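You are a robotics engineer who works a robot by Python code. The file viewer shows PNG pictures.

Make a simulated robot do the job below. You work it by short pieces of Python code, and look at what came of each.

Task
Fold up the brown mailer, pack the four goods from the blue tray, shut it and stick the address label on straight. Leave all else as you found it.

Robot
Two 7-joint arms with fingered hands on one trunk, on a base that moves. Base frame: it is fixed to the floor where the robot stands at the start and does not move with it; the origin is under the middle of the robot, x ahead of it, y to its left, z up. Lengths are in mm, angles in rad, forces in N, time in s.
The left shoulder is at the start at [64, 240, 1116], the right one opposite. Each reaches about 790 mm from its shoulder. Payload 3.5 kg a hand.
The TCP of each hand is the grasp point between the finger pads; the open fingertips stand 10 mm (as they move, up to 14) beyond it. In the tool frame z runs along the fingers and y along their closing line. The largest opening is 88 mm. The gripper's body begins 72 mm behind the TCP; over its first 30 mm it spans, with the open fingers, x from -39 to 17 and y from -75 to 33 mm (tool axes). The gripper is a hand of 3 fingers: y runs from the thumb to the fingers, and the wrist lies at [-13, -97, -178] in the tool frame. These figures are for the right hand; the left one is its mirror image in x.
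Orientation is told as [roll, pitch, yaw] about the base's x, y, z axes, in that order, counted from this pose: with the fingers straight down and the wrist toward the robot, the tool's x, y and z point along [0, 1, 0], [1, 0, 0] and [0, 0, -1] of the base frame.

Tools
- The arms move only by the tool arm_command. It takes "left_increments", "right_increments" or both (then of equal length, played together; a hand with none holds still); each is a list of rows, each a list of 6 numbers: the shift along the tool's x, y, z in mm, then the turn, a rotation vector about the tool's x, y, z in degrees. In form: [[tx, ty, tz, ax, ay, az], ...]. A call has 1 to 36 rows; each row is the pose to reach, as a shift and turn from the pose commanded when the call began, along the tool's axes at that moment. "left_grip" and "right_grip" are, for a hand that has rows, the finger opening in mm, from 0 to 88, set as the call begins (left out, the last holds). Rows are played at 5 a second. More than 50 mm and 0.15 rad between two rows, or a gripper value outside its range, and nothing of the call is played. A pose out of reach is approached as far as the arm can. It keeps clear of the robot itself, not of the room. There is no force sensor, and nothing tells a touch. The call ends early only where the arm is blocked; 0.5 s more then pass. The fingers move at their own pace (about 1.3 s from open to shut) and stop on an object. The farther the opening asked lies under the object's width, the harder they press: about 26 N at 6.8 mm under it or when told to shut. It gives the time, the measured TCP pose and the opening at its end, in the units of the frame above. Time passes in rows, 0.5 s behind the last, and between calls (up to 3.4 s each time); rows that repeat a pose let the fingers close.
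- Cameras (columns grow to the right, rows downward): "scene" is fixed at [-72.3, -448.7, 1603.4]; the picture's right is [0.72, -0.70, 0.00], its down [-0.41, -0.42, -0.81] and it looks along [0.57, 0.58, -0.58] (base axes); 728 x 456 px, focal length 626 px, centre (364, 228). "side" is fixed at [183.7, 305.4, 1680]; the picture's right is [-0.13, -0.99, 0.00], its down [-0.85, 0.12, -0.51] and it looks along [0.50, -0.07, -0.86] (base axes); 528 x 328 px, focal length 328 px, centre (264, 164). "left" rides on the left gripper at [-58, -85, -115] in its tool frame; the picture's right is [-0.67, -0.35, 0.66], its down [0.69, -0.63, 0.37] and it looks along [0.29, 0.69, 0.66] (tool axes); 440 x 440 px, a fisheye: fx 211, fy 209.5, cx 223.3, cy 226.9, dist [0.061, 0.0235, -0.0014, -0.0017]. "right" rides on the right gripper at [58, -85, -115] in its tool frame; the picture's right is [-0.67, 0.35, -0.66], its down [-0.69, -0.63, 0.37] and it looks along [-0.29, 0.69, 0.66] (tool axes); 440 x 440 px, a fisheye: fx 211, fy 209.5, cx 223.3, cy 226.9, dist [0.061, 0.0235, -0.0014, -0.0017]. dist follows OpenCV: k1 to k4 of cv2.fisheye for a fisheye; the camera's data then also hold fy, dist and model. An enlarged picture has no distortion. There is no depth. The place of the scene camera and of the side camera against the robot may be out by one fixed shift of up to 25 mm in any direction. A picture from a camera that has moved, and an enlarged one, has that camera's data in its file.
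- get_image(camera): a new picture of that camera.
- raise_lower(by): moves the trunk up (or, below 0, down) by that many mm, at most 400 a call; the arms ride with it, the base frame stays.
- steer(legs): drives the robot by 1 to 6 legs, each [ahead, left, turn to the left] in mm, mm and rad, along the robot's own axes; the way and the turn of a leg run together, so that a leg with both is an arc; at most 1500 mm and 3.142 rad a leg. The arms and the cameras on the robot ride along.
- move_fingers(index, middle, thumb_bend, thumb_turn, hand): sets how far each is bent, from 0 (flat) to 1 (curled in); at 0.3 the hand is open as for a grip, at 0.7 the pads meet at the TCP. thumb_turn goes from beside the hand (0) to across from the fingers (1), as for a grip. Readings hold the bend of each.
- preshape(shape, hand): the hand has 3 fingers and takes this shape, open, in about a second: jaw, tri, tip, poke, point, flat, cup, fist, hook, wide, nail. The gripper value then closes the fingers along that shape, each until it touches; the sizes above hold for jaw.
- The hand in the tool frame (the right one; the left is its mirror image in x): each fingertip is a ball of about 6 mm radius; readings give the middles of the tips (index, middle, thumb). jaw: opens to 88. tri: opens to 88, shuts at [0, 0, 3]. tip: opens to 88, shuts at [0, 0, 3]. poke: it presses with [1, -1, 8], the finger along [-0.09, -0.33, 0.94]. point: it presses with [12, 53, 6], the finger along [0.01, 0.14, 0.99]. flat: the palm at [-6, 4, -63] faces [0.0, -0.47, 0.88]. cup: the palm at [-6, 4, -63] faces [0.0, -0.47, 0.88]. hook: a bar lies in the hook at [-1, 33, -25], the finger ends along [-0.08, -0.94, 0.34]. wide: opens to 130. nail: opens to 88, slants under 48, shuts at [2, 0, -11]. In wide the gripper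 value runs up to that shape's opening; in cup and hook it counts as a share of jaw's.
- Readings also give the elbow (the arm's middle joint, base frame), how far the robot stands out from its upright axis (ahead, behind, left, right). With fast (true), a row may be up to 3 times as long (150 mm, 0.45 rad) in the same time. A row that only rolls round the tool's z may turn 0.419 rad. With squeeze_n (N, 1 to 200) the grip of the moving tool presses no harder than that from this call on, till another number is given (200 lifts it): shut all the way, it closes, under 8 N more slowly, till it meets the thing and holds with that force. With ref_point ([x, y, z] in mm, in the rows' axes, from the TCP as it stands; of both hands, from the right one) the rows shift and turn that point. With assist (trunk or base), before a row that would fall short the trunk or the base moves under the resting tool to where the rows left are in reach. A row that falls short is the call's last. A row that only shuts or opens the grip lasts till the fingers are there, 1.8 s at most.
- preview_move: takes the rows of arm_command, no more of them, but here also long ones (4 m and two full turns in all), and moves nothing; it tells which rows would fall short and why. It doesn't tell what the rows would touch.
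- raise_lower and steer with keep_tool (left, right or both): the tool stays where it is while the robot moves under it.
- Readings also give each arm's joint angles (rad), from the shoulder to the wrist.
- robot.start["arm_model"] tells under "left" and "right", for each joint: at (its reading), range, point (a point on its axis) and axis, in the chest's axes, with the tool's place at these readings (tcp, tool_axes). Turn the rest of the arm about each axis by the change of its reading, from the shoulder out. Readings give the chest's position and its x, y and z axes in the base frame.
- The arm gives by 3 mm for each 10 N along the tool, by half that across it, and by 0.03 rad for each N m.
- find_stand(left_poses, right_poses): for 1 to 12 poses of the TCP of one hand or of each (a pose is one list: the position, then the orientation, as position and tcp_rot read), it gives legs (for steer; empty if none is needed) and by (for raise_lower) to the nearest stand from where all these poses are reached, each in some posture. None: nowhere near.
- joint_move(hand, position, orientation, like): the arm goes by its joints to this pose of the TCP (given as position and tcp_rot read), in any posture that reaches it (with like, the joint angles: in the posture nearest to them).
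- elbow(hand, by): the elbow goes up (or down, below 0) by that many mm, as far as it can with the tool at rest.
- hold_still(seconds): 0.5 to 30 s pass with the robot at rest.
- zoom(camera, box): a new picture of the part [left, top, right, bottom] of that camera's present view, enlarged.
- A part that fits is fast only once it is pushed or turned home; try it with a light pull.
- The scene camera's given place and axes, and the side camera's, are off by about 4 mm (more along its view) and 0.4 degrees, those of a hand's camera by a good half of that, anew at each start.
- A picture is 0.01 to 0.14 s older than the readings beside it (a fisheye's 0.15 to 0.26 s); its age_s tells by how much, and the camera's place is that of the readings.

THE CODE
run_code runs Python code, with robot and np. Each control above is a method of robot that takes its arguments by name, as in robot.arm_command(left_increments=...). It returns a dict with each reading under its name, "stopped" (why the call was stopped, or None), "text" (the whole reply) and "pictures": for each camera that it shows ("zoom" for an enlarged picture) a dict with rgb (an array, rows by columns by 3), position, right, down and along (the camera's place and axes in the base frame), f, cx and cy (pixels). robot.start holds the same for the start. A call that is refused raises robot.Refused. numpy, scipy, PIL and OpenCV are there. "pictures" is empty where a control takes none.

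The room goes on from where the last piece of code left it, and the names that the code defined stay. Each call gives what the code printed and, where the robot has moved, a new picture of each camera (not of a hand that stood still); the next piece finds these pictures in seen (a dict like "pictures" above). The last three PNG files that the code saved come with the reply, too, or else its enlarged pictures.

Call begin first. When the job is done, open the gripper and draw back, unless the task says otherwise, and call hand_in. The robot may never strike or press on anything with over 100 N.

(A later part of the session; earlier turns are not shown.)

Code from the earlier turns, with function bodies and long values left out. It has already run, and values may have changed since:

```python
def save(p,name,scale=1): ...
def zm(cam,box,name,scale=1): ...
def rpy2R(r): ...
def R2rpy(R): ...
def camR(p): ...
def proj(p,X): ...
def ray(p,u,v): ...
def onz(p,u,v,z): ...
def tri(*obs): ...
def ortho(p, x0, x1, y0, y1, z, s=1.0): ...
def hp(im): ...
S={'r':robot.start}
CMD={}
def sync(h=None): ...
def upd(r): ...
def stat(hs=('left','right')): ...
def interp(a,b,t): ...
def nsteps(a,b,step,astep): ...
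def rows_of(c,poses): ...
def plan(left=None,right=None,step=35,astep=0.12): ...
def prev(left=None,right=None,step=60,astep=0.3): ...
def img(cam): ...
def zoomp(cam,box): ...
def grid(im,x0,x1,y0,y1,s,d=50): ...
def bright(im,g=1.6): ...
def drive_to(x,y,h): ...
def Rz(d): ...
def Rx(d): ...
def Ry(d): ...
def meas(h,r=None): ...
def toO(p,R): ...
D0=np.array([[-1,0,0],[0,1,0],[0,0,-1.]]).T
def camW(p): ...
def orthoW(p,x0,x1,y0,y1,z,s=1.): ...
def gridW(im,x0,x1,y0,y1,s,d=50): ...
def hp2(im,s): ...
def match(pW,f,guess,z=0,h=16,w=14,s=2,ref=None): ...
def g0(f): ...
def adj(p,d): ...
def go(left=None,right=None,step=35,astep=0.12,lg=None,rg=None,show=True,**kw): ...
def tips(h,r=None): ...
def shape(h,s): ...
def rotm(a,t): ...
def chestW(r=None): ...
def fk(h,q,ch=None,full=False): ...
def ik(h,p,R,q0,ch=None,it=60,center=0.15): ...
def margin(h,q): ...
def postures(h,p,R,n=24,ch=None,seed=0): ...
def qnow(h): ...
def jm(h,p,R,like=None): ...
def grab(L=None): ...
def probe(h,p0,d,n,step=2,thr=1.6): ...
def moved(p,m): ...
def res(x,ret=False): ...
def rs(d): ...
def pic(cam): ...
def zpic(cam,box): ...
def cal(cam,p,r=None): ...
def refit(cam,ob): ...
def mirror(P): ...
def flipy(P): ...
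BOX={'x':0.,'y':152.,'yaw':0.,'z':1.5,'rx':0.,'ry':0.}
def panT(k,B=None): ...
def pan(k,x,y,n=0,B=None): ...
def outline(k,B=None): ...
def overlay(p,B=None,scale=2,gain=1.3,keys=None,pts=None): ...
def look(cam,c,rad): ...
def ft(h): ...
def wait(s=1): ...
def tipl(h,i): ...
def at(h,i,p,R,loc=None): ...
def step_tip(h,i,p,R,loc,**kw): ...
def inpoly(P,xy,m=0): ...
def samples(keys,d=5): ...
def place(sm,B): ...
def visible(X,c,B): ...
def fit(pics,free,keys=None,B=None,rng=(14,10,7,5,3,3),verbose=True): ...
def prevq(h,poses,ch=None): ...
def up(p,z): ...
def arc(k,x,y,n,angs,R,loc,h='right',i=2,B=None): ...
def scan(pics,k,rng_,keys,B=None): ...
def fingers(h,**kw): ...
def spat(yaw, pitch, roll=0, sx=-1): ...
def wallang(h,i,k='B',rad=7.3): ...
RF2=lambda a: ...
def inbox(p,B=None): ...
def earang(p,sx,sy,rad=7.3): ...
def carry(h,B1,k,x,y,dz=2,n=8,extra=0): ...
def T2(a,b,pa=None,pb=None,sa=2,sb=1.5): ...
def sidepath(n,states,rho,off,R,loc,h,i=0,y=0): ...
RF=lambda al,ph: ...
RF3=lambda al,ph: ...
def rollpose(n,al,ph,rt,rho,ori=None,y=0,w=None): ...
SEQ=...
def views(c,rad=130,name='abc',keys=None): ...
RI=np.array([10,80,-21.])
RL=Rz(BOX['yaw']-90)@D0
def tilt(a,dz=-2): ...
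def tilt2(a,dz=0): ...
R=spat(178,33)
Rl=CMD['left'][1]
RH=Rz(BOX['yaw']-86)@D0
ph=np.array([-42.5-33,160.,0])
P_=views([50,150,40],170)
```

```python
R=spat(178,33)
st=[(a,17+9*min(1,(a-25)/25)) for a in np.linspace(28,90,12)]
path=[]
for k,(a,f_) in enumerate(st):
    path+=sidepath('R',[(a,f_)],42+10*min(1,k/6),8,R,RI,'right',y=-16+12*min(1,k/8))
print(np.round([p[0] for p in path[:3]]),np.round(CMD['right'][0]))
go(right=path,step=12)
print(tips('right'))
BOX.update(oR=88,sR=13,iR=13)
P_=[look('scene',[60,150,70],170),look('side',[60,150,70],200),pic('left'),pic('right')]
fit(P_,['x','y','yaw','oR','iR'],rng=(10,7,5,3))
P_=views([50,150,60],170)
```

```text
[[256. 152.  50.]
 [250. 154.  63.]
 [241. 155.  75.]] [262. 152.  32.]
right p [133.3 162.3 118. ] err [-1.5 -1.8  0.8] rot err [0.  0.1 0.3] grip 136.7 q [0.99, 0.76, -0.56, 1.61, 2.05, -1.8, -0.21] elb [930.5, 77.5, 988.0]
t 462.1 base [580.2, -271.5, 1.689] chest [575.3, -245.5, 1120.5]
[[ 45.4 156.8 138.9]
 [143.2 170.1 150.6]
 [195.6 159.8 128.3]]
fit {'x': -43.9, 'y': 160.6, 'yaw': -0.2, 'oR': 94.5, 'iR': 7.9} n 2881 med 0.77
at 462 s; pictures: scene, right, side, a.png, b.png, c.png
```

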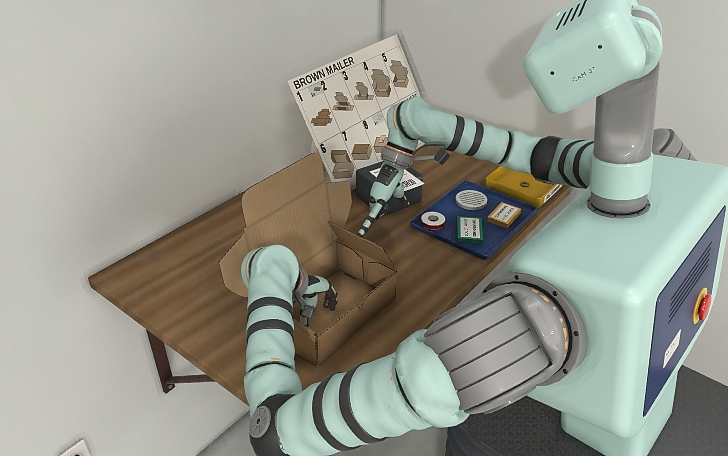

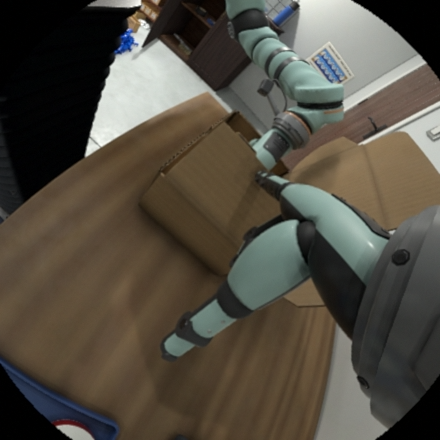

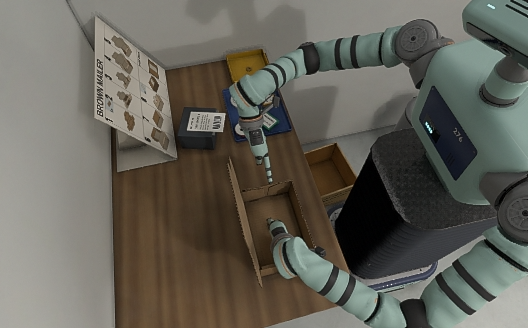

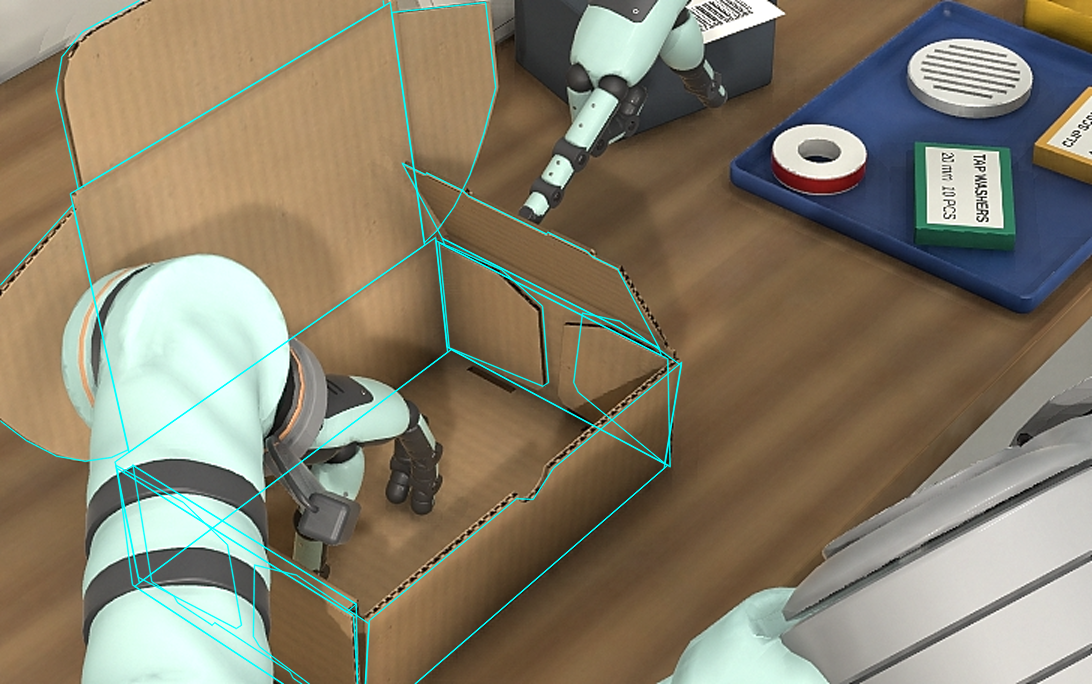

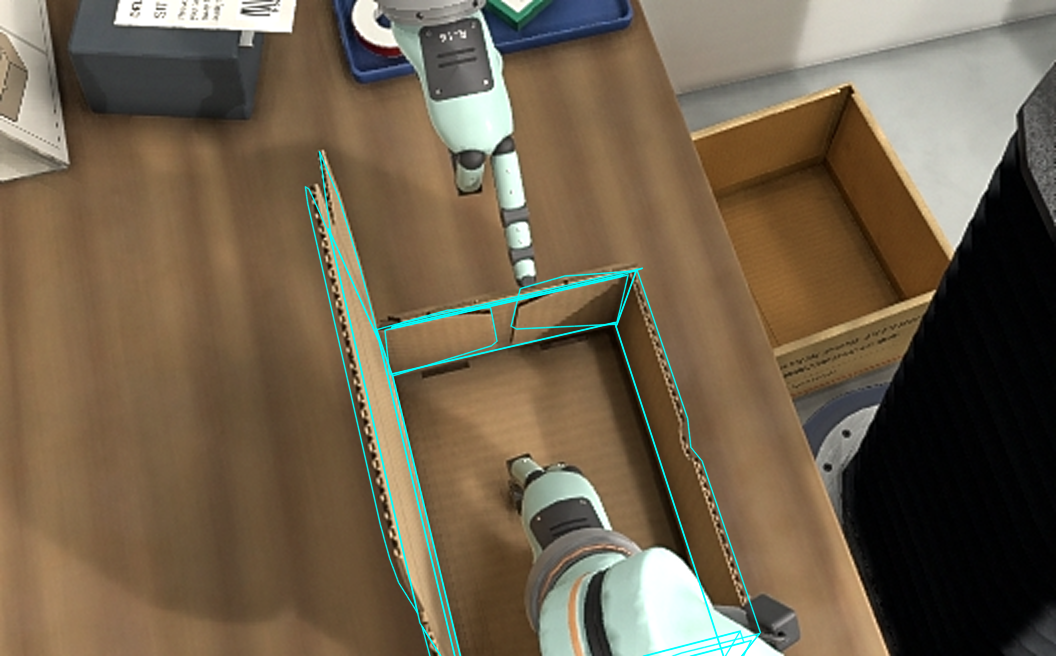

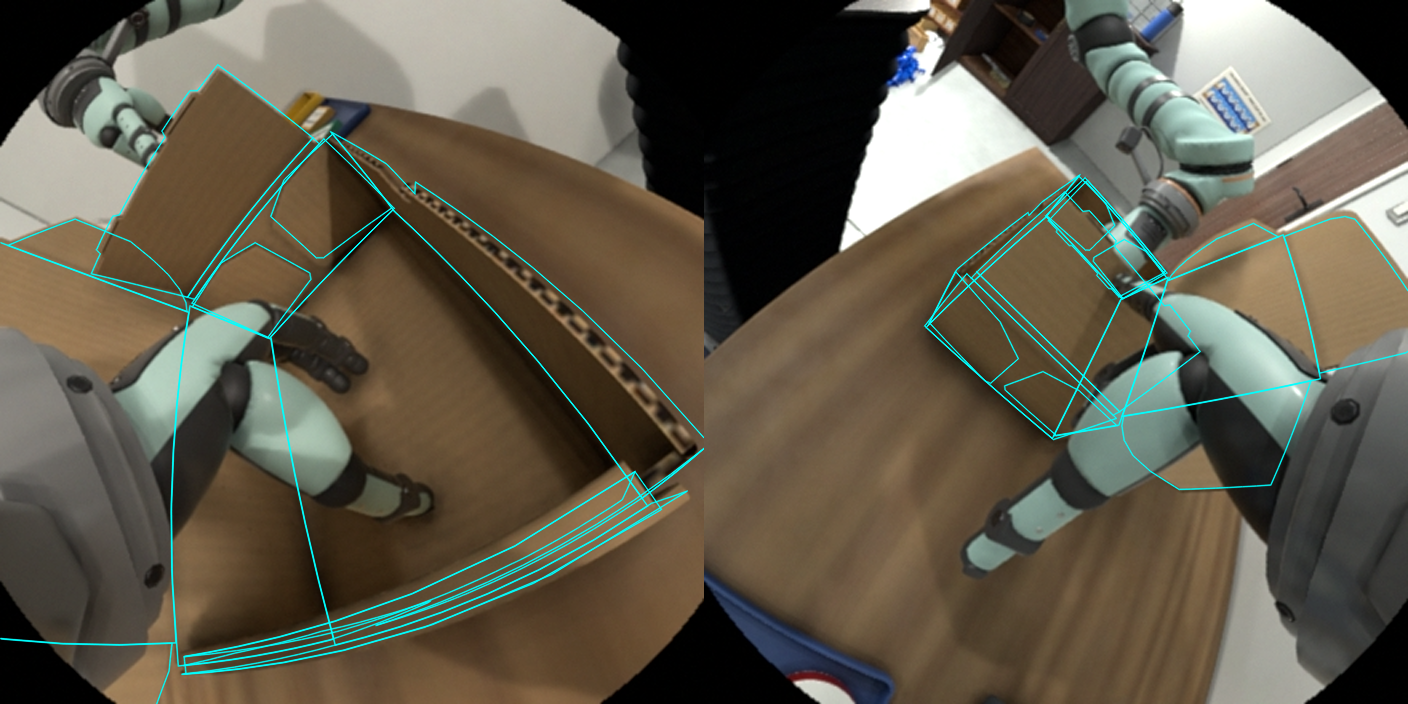

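```python
BOX.update(oR=90)
path=[]
for f_ in np.linspace(34,122,12):
    path+=sidepath('R',[(90,f_)],52,8,spat(178,33+29*(f_-26)/96),RI,'right',y=-3)
go(right=path,step=12)
print(tips('right'))
BOX.update(oR=90,sR=62,iR=55)
P_=views([50,150,60],170)
```

```text
right p [ 92.7 162.1  86.5] err [-1.6 -2.5  2. ] rot err [-0.1  0.4  0. ] grip 136.3 q [1.27, 0.58, -0.96, 1.48, 1.9, -2.02, 0.15] elb [850.2, 120.1, 1025.2]
t 465.1 base [580.2, -271.5, 1.689] chest [574.8, -245.7, 1120.5]
[[  5.8 155.9  61.4]
 [ 85.8 170.5 119.7]
 [142.4 159.8 125.5]]
at 465 s; pictures: scene, right, left, side, a.png, b.png, c.png
```

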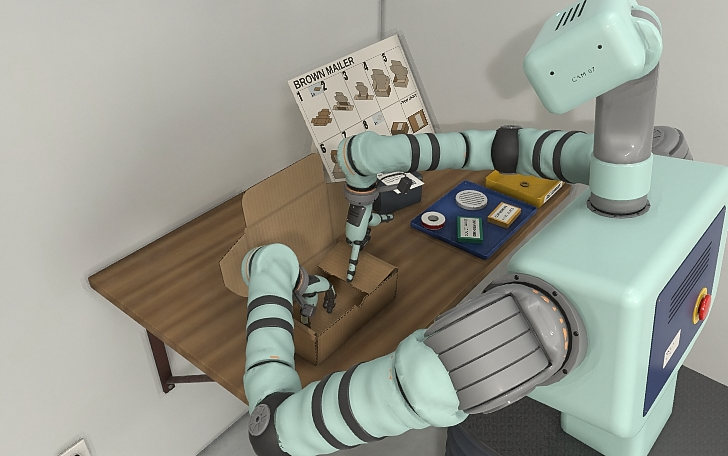

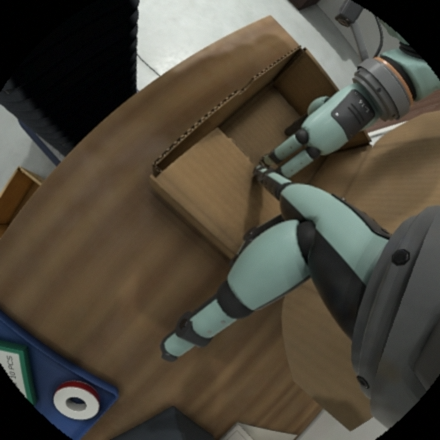

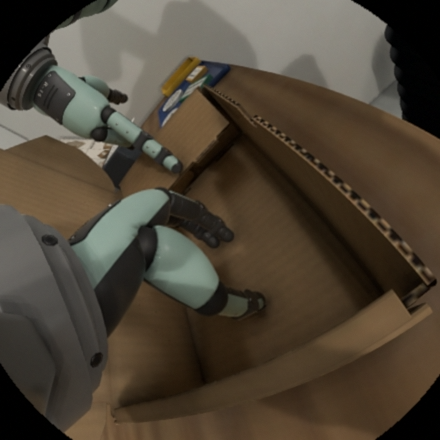

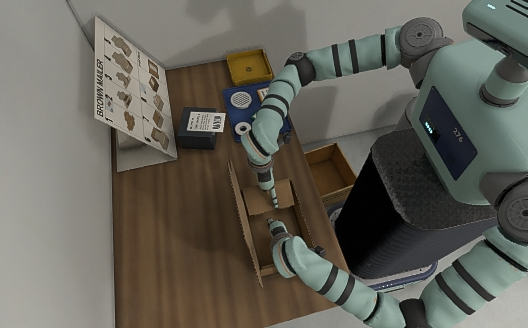

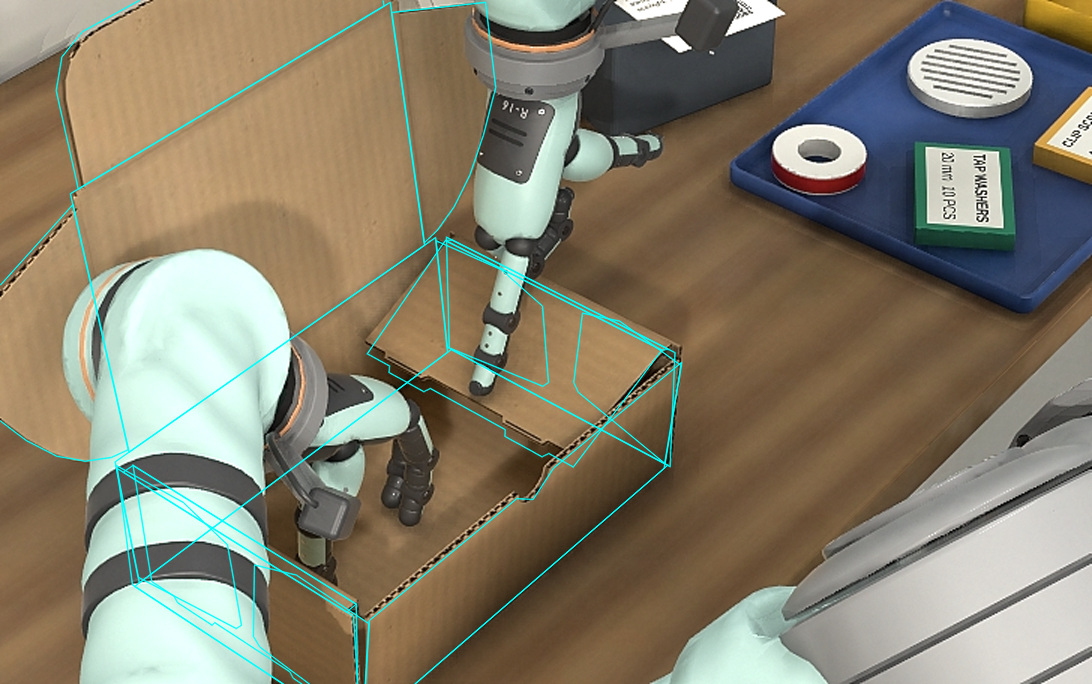

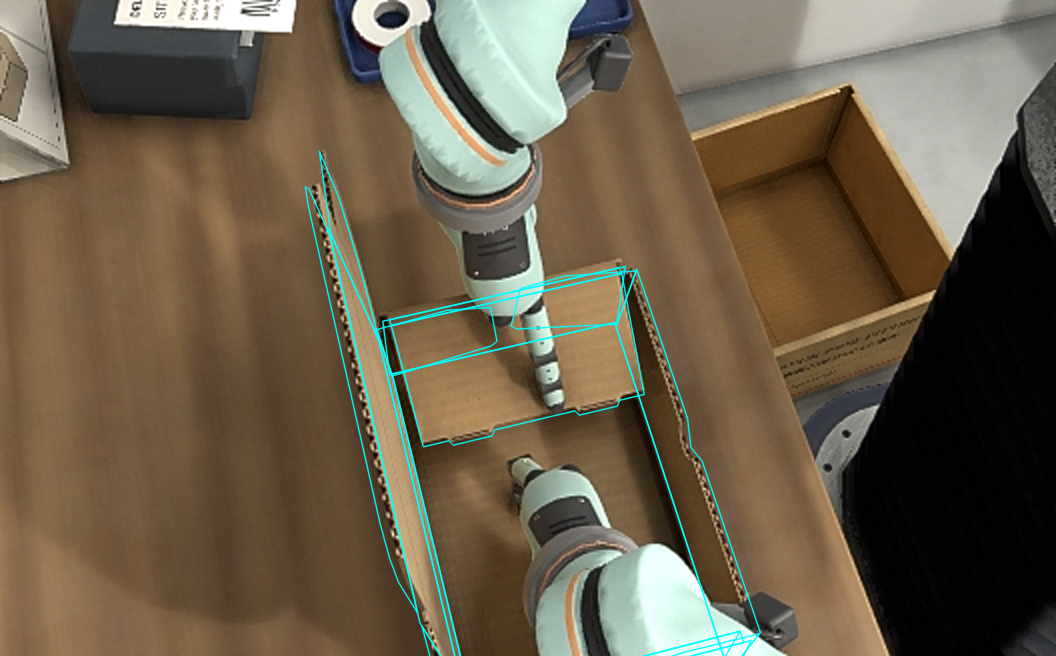

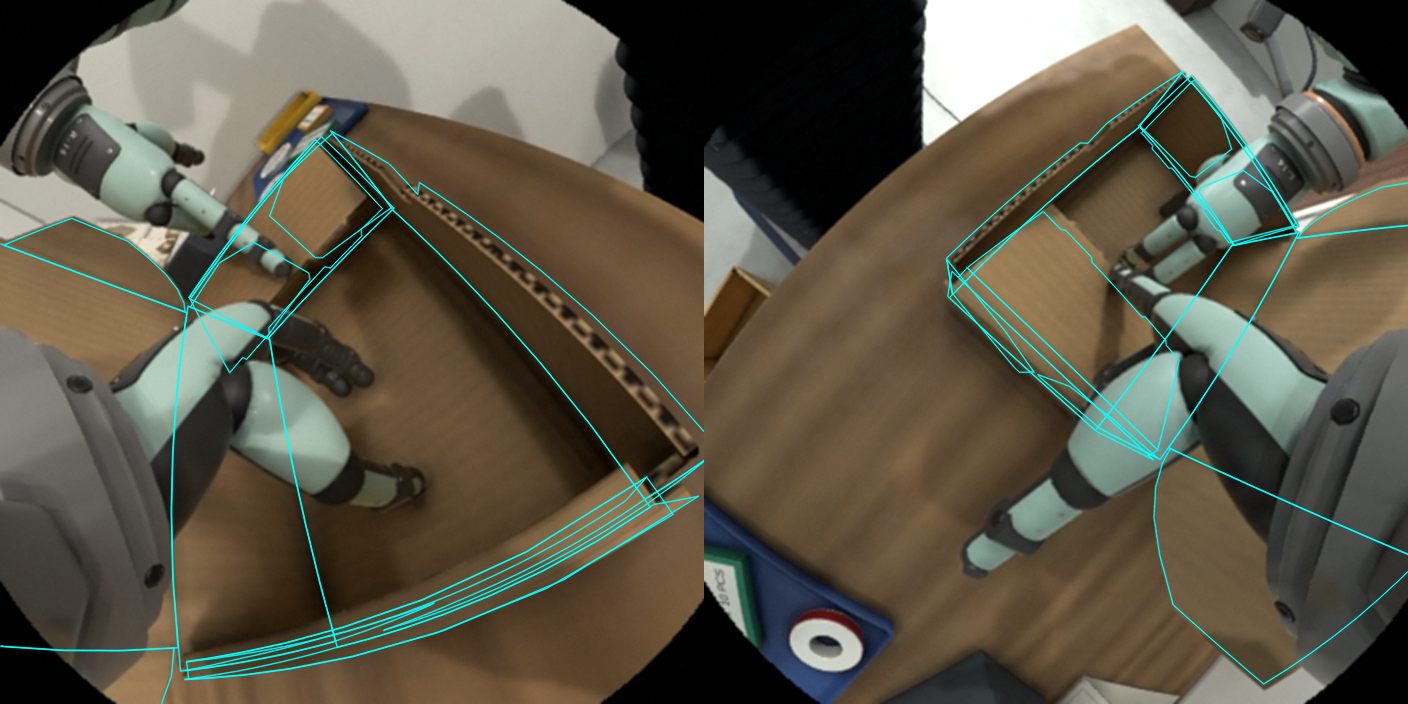

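```python
stat(); print(tips('left'))
path=[]
for a,f_,pt in [(90,110,58),(88,95,54),(82,85,50),(75,76,46),(66,70,42),(58,62,38),(50,55,35)]:
    path+=sidepath('R',[(a,f_)],52,9,spat(178,pt),RI,'right',y=-3)
go(right=path,step=12)
go(right=(CMD['right'][0]+[25,0,30],None))
BOX.update(oR=64,sR=38,iR=30)
P_=[look('scene',[60,150,70],170),look('side',[60,150,70],200),pic('left'),pic('right')]
fit(P_,['oR','iR'],keys=['oR','sR','iR'],rng=(14,10,7,5,3))
P_=views([50,150,60],170)
```

```text
left p [-74.3 161.7  13.4] err [1.2 1.7 9.4] rot err [0.2 0.1 0.1] grip 51.8 q [0.83, 0.53, -0.61, 1.54, 1.65, -1.49, -0.29] elb [206.8, -29.3, 920.2]
right p [ 92.7 162.1  86.5] err [-1.6 -2.5  2. ] rot err [-0.1  0.4  0. ] grip 136.3 q [1.27, 0.58, -0.96, 1.48, 1.9, -2.02, 0.15] elb [850.2, 120.1, 1025.2]
t 465.1 base [580.2, -271.5, 1.689] chest [574.8, -245.7, 1120.5]
[[ -44.6  159.2    9.6]
 [ -40.6  173.6   10.4]
 [-106.3  159.3    9.9]]
right p [194.  161.8 106.7] err [-1.6 -2.2  1.5] rot err [-0.2  0.1  0.3] grip 130.2 q [0.94, 0.86, -0.53, 1.58, 2.1, -1.82, -0.32] elb [960.3, 62.7, 995.4]
t 468.8 base [580.2, -271.5, 1.689] chest [576.4, -245.3, 1120.1]
right p [219.7 162.5 135. ] err [-0.9 -1.5 -0.2] rot err [0.  0.2 0.3] grip 130.2 q [0.97, 0.94, -0.51, 1.58, 2.2, -1.87, -0.32] elb [978.7, 59.9, 1017.8]
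t 469.5 base [580.2, -271.5, 1.689] chest [576.6, -245.4, 1120.1]
fit {'oR': 62.7, 'iR': 31.4} n 726 med 0.9
at 470 s; pictures: scene, right, left, side, a.png, b.png, c.png
```

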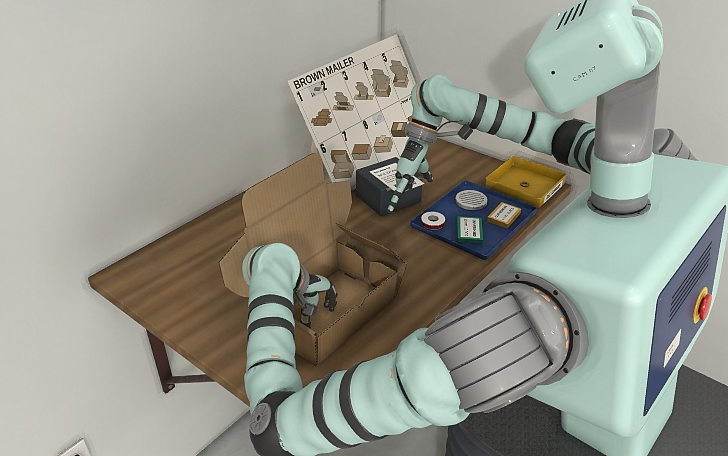

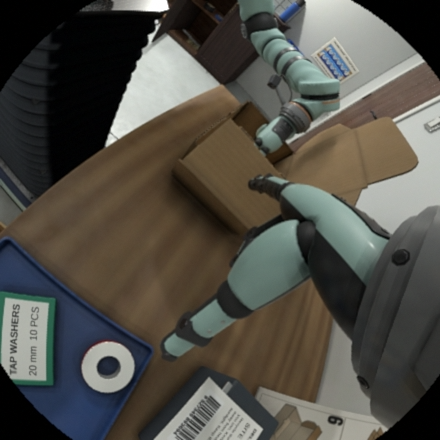

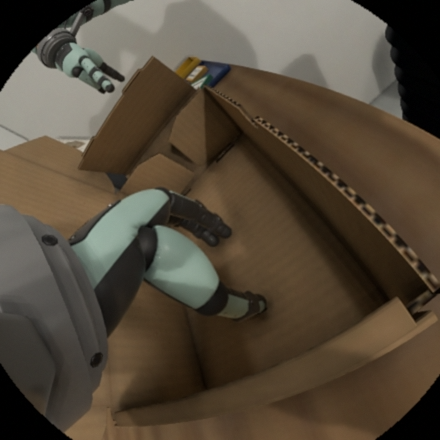

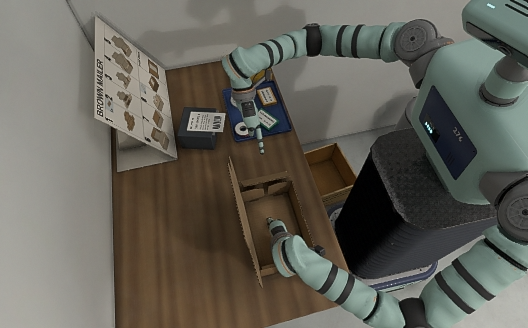

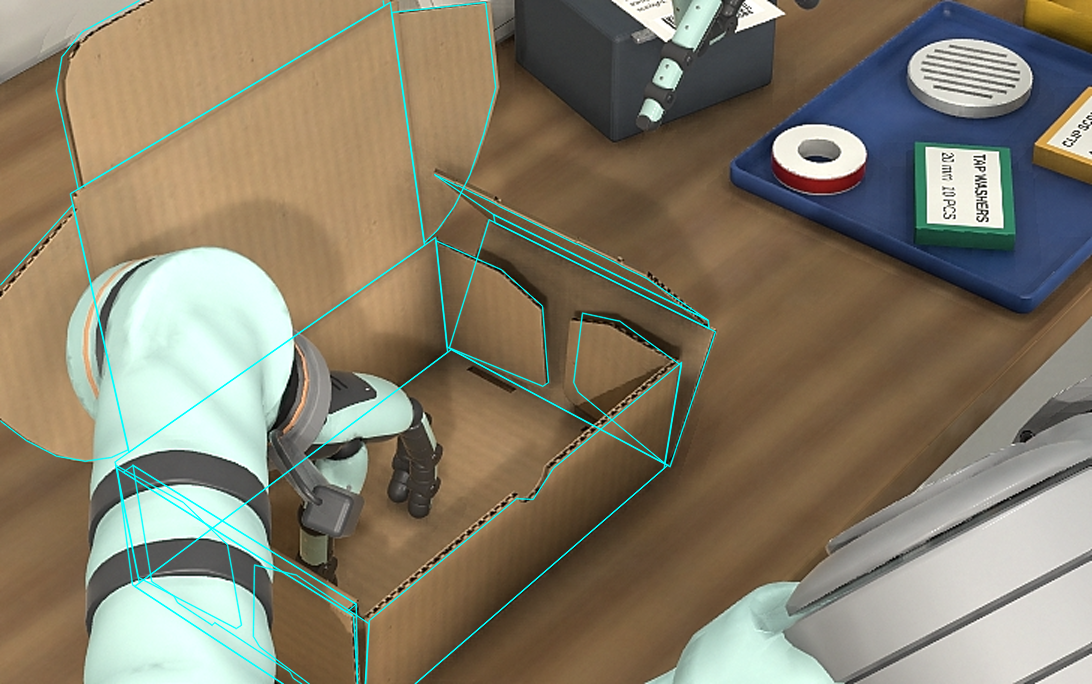

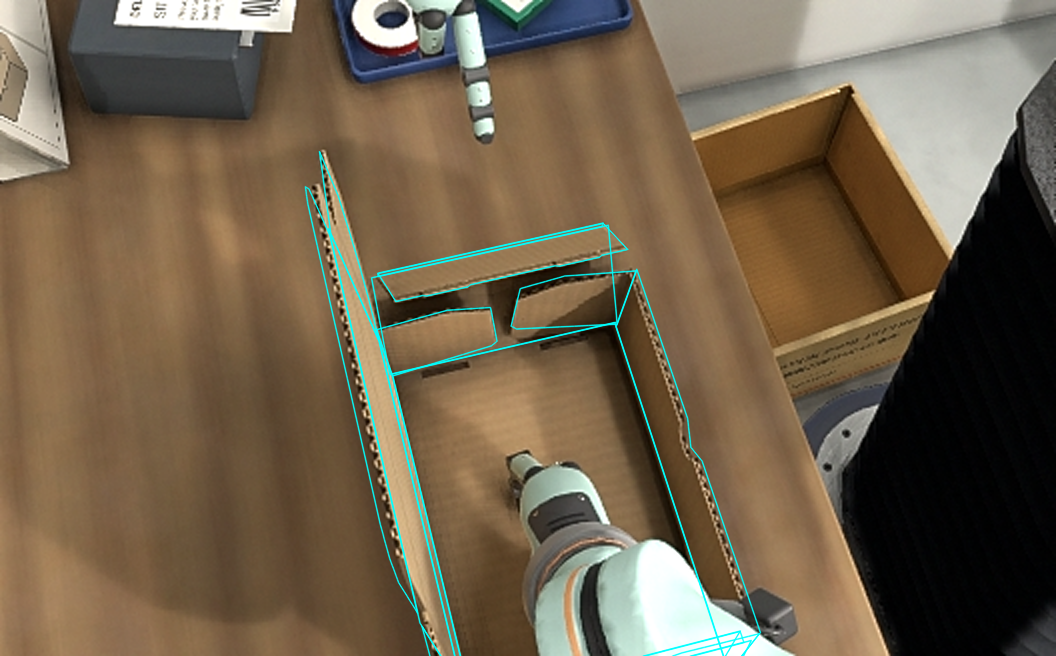

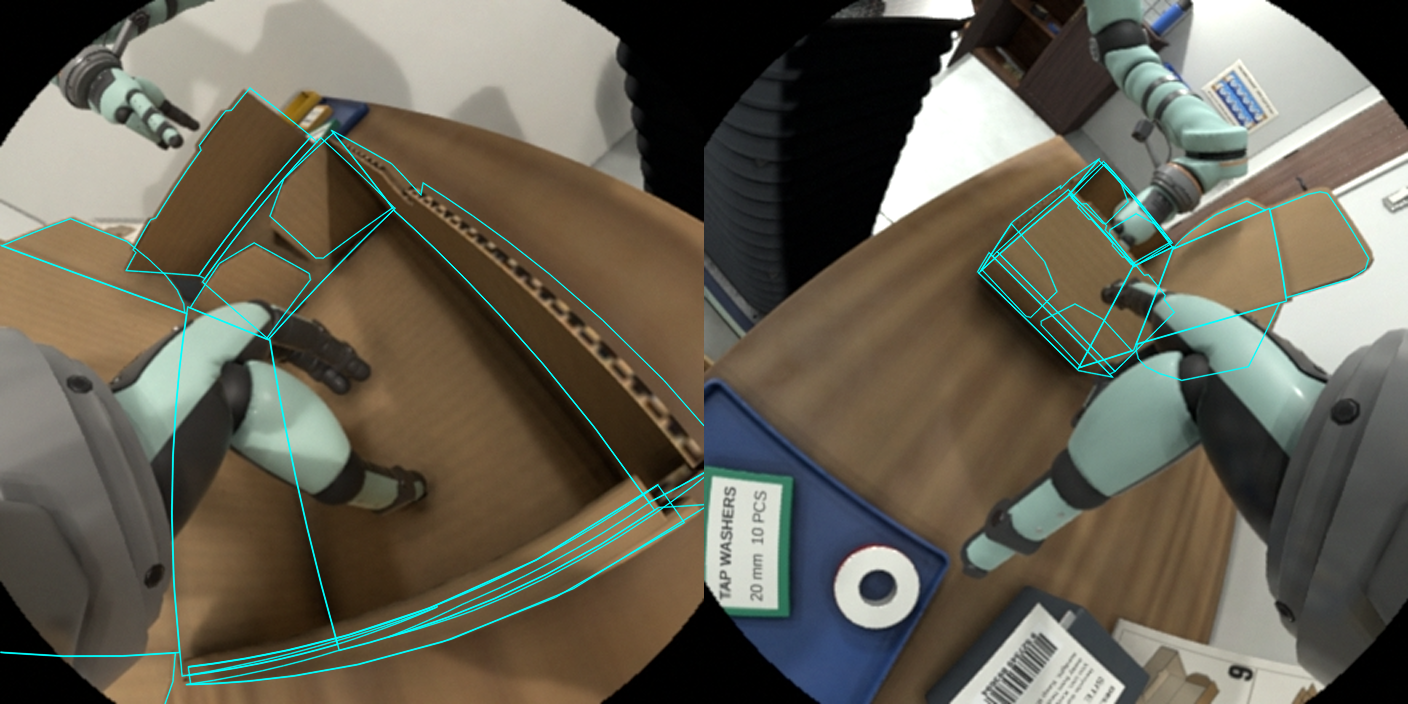

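```python
shape('right','jaw'); go(right=[CMD['right']],rg=88,show=False)
def rollR(al,ph,rt,rho,ori=None,w=None,dyaw=0):
    (p,R),w_,o=rollpose('R',al,ph,rt,rho,ori=ori,w=w)
    return (p,Rz(dyaw)@R),w_,o
for args in [dict(al=63,ph=69,rt=50,rho=46,ori=35,w=88,dyaw=-8),dict(al=63,ph=69,rt=50,rho=46,dyaw=-8),dict(al=72,ph=71,rt=50,rho=46,dyaw=-7),dict(al=81,ph=73,rt=49,rho=46,dyaw=-5),dict(al=90,ph=75,rt=48,rho=46,dyaw=-3)]:
    (p,R),w,o=rollR(**args); print(np.round(p),round(w,1),round(o,1),'wrist',np.round(p+R@[-13,-97,-178]),'cam',np.round(p+R@[58,-85,-115]),prevq('right',[(p,R)]))
pre=rollR(63,69,50,46,ori=35,w=88,dyaw=-8)[0]
go(right=(pre[0]+[45,-6,40],pre[1]))
P_=views([150,160,80],200)
```

```text
right jaw [0.31, 0.31, 0.3, 0.97] [[5.8, 50.6, 1.7], [-8.9, 48.6, 3.5], [-0.4, -50.2, 0.7]]
[ 73. 160.  85.] 88.0 35 wrist [274. 144. 107.] cam [206.  82.  81.] [(np.float64(0.51), np.float64(0.0))]
[ 90. 160.  78.] 61.7 18.6 wrist [290. 144.  43.] cam [217.  83.  34.] [(np.float64(0.26), np.float64(0.0))]
[ 78. 160.  80.] 61.3 28.9 wrist [280. 147.  81.] cam [211.  85.  61.] [(np.float64(0.41), np.float64(0.0))]
[ 65. 160.  79.] 61.5 38.6 wrist [265. 155. 114.] cam [202.  89.  84.] [(np.float64(0.53), np.float64(0.0))]
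[ 52. 160.  76.] 61.8 48.4 wrist [243. 162. 144.] cam [189.  94. 105.] [(np.float64(0.65), np.float64(0.0))]
right p [117.3 151.  125.7] err [-0.9 -3.   1.1] rot err [-0.4  0.3 -0.3] grip 87.6 q [0.53, 0.48, -0.07, 1.47, 2.5, -1.53, -0.9] elb [911.4, -23.6, 873.5]
t 473.2 base [580.2, -271.5, 1.689] chest [576.2, -245.5, 1119.8]
at 473 s; pictures: scene, right, side, a.png, b.png, c.png
```

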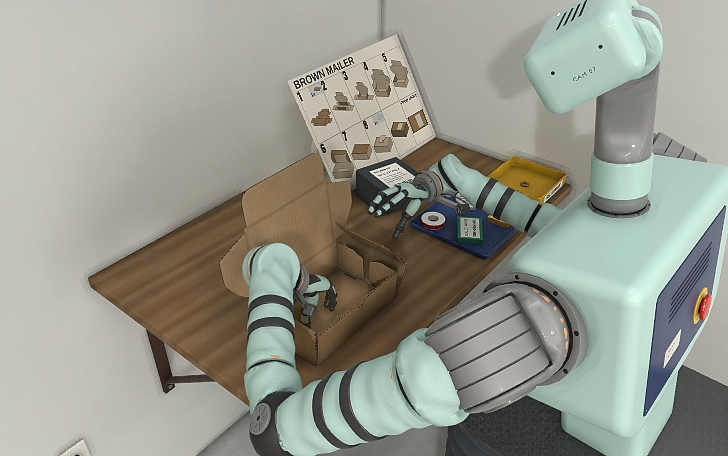

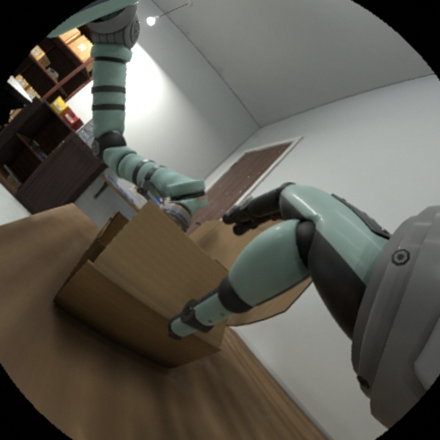

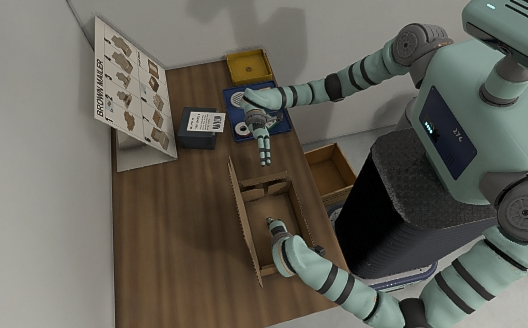

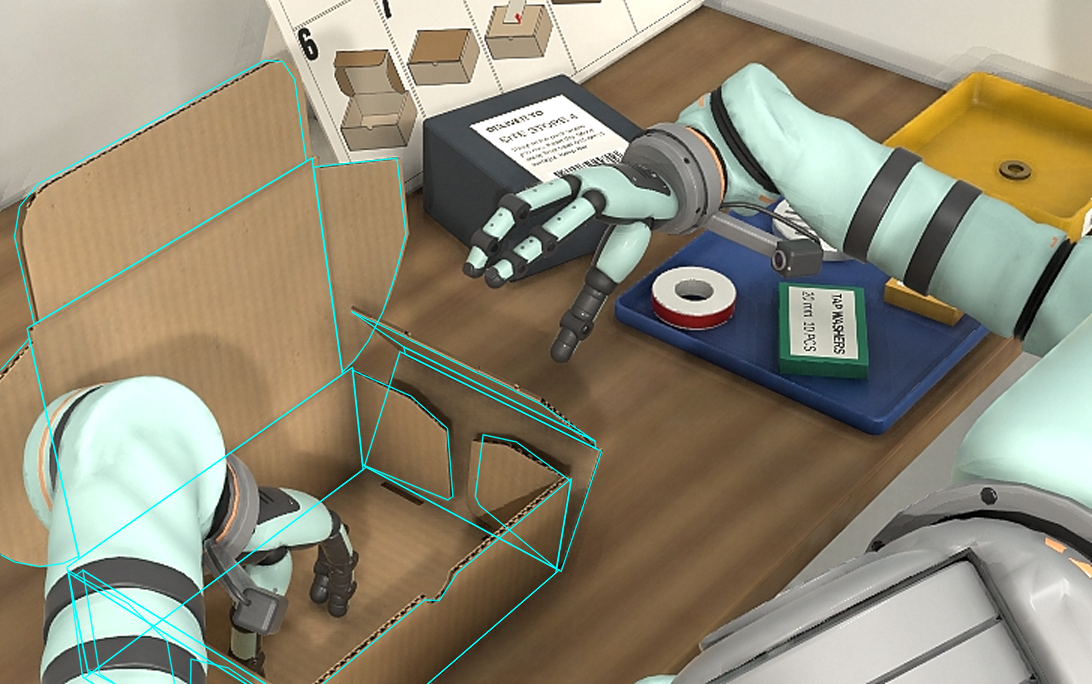

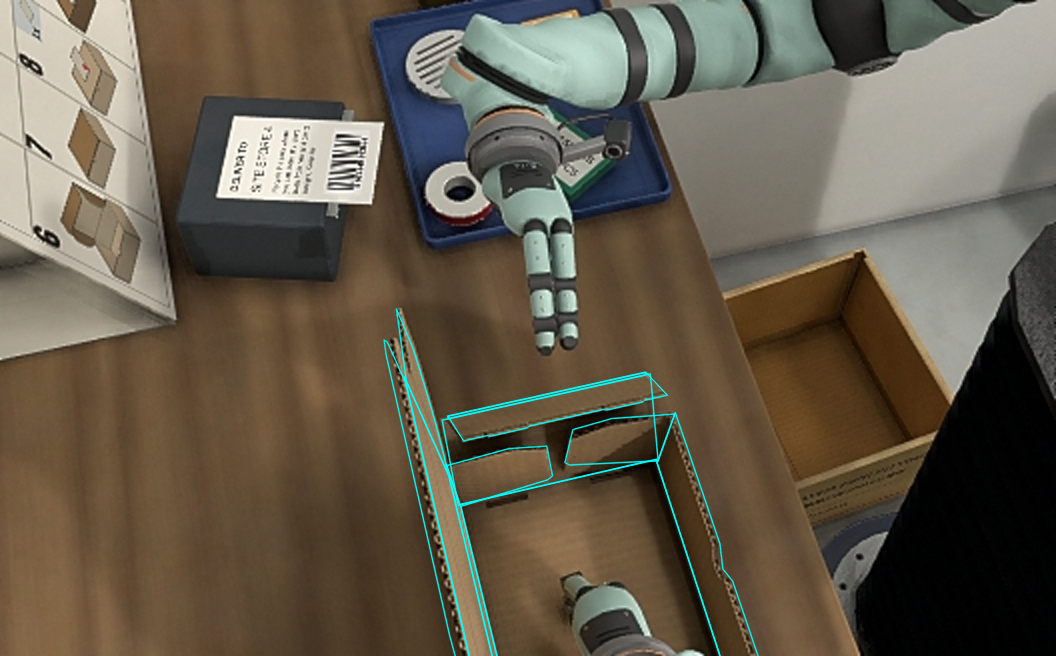

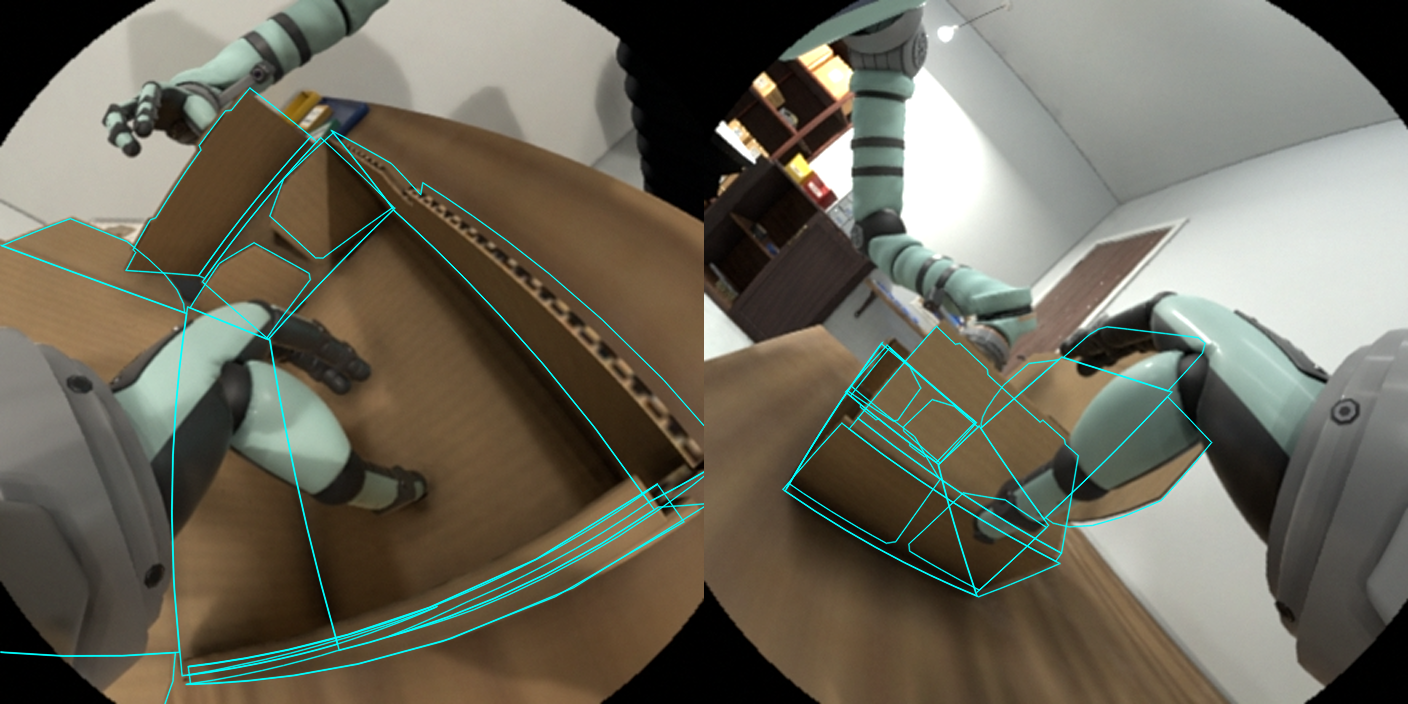

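```python
pp=[rollR(63,69,50,46,ori=33,w=88,dyaw=-8)[0],rollR(72,69,50,46,ori=35,w=88,dyaw=-7)[0],rollR(81,69,49,46,ori=40,w=88,dyaw=-5)[0],rollR(90,72,48,46,ori=46,w=88,dyaw=-3)[0]]
go(right=[(pp[0][0]+[14,0,6],pp[0][1])]+pp,step=7,astep=0.06)
for s in SEQ[:3]:
    P,w,o=rollpose('R',*s); print(s,round(w,1),round(o,1))
    go(right=[P,P,P],rg=w,step=6,astep=0.06)
    if not S['ok']: break
BOX.update(oR=90,sR=61,iR=44)
P_=views([60,160,60],130)
```

```text
right p [ 43.3 158.3  86.6] err [-0.6 -1.9  0.5] rot err [-0.   0.2 -0. ] grip 82.7 q [0.65, 0.4, -0.24, 1.41, 2.26, -1.48, -0.88] elb [874.8, 5.2, 879.4]
t 476.8 base [580.2, -271.5, 1.689] chest [576.3, -245.5, 1119.9]
(90, 75, 48, 46) 61.8 48.4
right p [ 51.5 158.1  77.5] err [-0.6 -2.1  1.6] rot err [-0.2  0.2  0.2] grip 70.6 q [0.68, 0.42, -0.26, 1.35, 2.3, -1.56, -0.88] elb [877.0, 12.6, 884.7]
t 478.3 base [580.2, -271.5, 1.689] chest [576.3, -245.2, 1119.8]
(90, 90, 47, 46) 58.2 57.5
right p [ 49.7 158.7  69.8] err [-0.1 -1.5  0.3] rot err [-0.1  0.4 -0. ] grip 60.3 q [0.72, 0.46, -0.33, 1.41, 2.17, -1.52, -0.78] elb [885.4, 25.7, 895.0]
t 479.8 base [580.2, -271.5, 1.689] chest [576.5, -245.3, 1119.9]
(90, 105, 46, 46) 53.4 66.8
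right p [ 48.7 159.8  64.5] err [-0.3 -0.3  1.8] rot err [ 0.1  0.1 -0.1] grip 54.5 q [0.77, 0.5, -0.4, 1.46, 2.04, -1.52, -0.66] elb [887.4, 35.4, 907.2]
t 480.9 base [580.2, -271.5, 1.689] chest [576.5, -245.6, 1119.9]
at 481 s; pictures: scene, right, side, a.png, b.png, c.png
```

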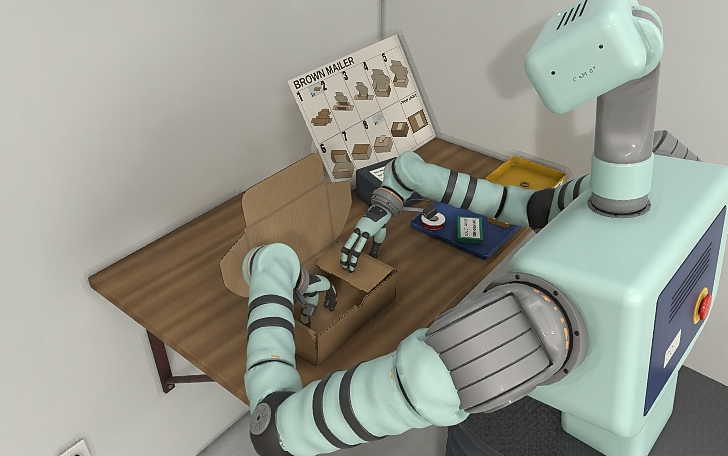

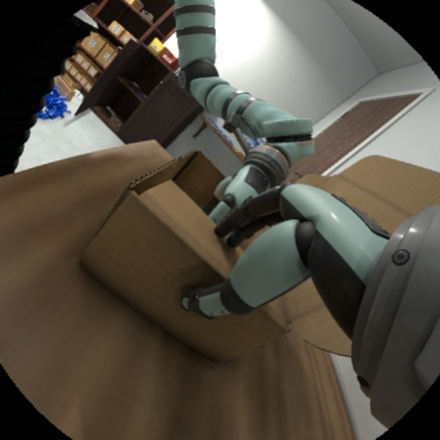

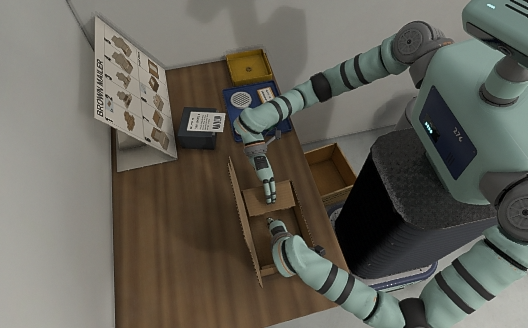

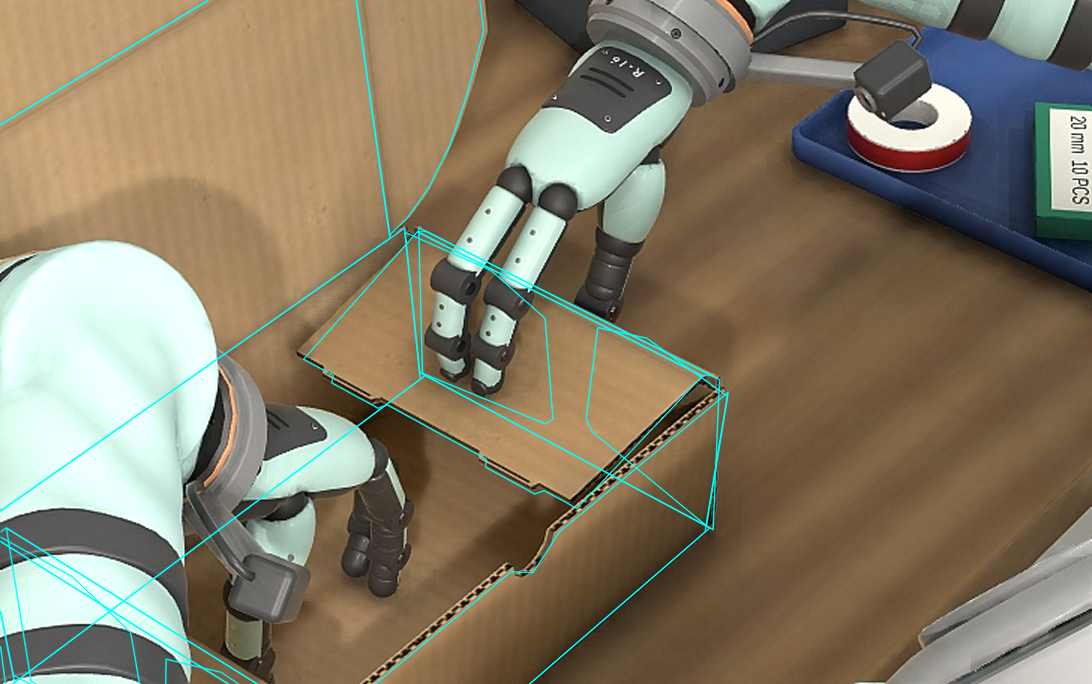

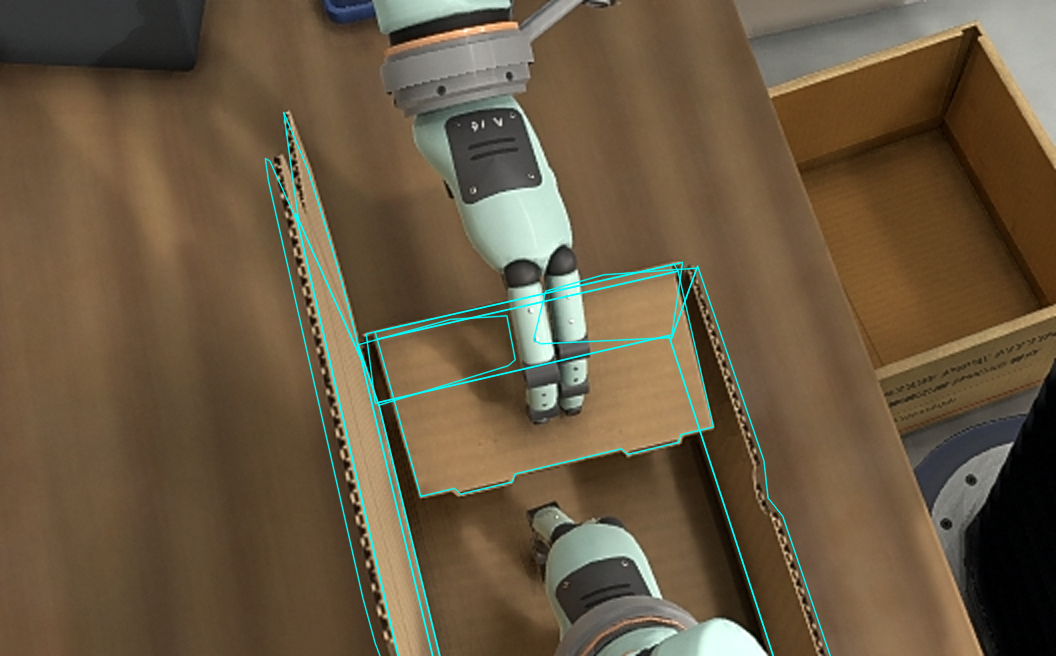

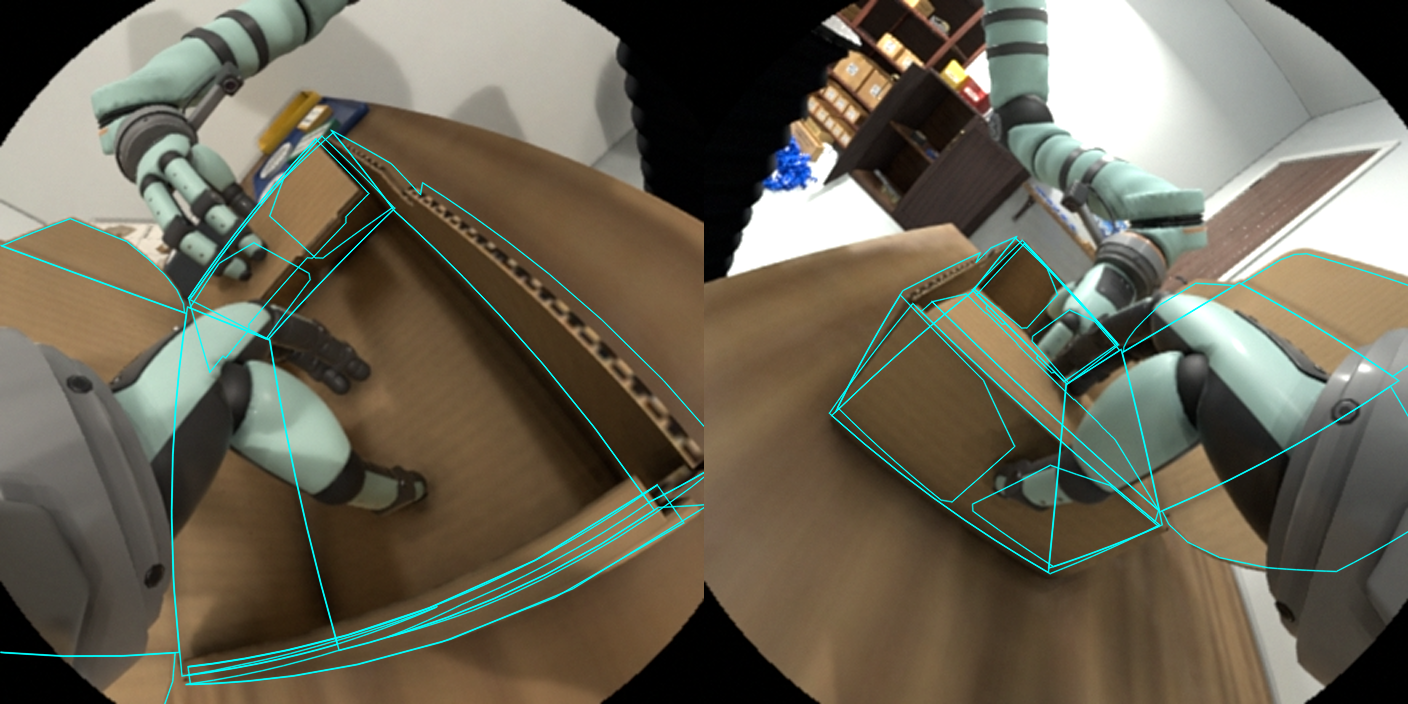

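```python
for s in SEQ[3:]:
    P,w,o=rollpose('R',*s); print(s,round(w,1),round(o,1))
    go(right=[P,P,P,P],rg=w,step=6,astep=0.06)
    if not S['ok']: break
BOX.update(sR=90,iR=90)
c=pan('base',107,-38,0)
pz0=look('left',c,45)
P_=views([60,160,60],130)
save(overlay(pz0,keys=[],gain=1.6),'c.png')
```

```text
(90, 120, 44, 46) 47.7 75.3
right p [ 47.7 159.2  57.1] err [-2.2 -1.   1.6] rot err [ 0.2  0.  -0.2] grip 47.4 q [0.82, 0.52, -0.48, 1.49, 1.94, -1.53, -0.55] elb [885.9, 47.8, 916.5]
t 482.6 base [580.2, -271.5, 1.689] chest [576.4, -245.7, 1119.9]
(90, 135, 42, 46) 40.5 84.0
right p [ 51.4 158.9  50.9] err [-0.9 -1.2  2.1] rot err [-0.1  0.1 -0.1] grip 39.3 q [0.88, 0.54, -0.57, 1.5, 1.87, -1.57, -0.43] elb [884.3, 62.0, 933.9]
t 484.3 base [580.2, -271.5, 1.689] chest [576.3, -245.5, 1119.9]
(90, 150, 38, 46) 32.0 90.4
right p [ 54.5 159.   44.7] err [-1.5 -1.1  2.8] rot err [ 0.1 -0.  -0.2] grip 29.1 q [0.92, 0.53, -0.61, 1.5, 1.81, -1.62, -0.35] elb [878.3, 65.2, 937.3]
t 485.8 base [580.2, -271.5, 1.689] chest [575.7, -246.7, 1119.6]
(90, 165, 33, 47) 22.0 95.0
right p [ 59.7 158.4  38.4] err [-1.2 -1.7  2.8] rot err [-0.2  0.1 -0.2] grip 25.1 q [0.95, 0.53, -0.66, 1.49, 1.78, -1.66, -0.3] elb [873.8, 71.4, 944.4]
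t 487.4 base [580.2, -271.5, 1.689] chest [575.5, -246.8, 1119.6]
(90, 180, 29, 47) 10.1 96.5
right p [ 62.5 158.1  37.5] err [-4.3 -2.   5.7] rot err [0.2 0.8 0.3] grip 21.7 q [0.95, 0.54, -0.66, 1.49, 1.78, -1.66, -0.3] elb [875.7, 73.7, 944.5]
t 488.6 base [580.1, -271.5, 1.689] chest [575.8, -246.8, 1120.9]
at 489 s; pictures: scene, right, side, a.png, b.png, c.png
```

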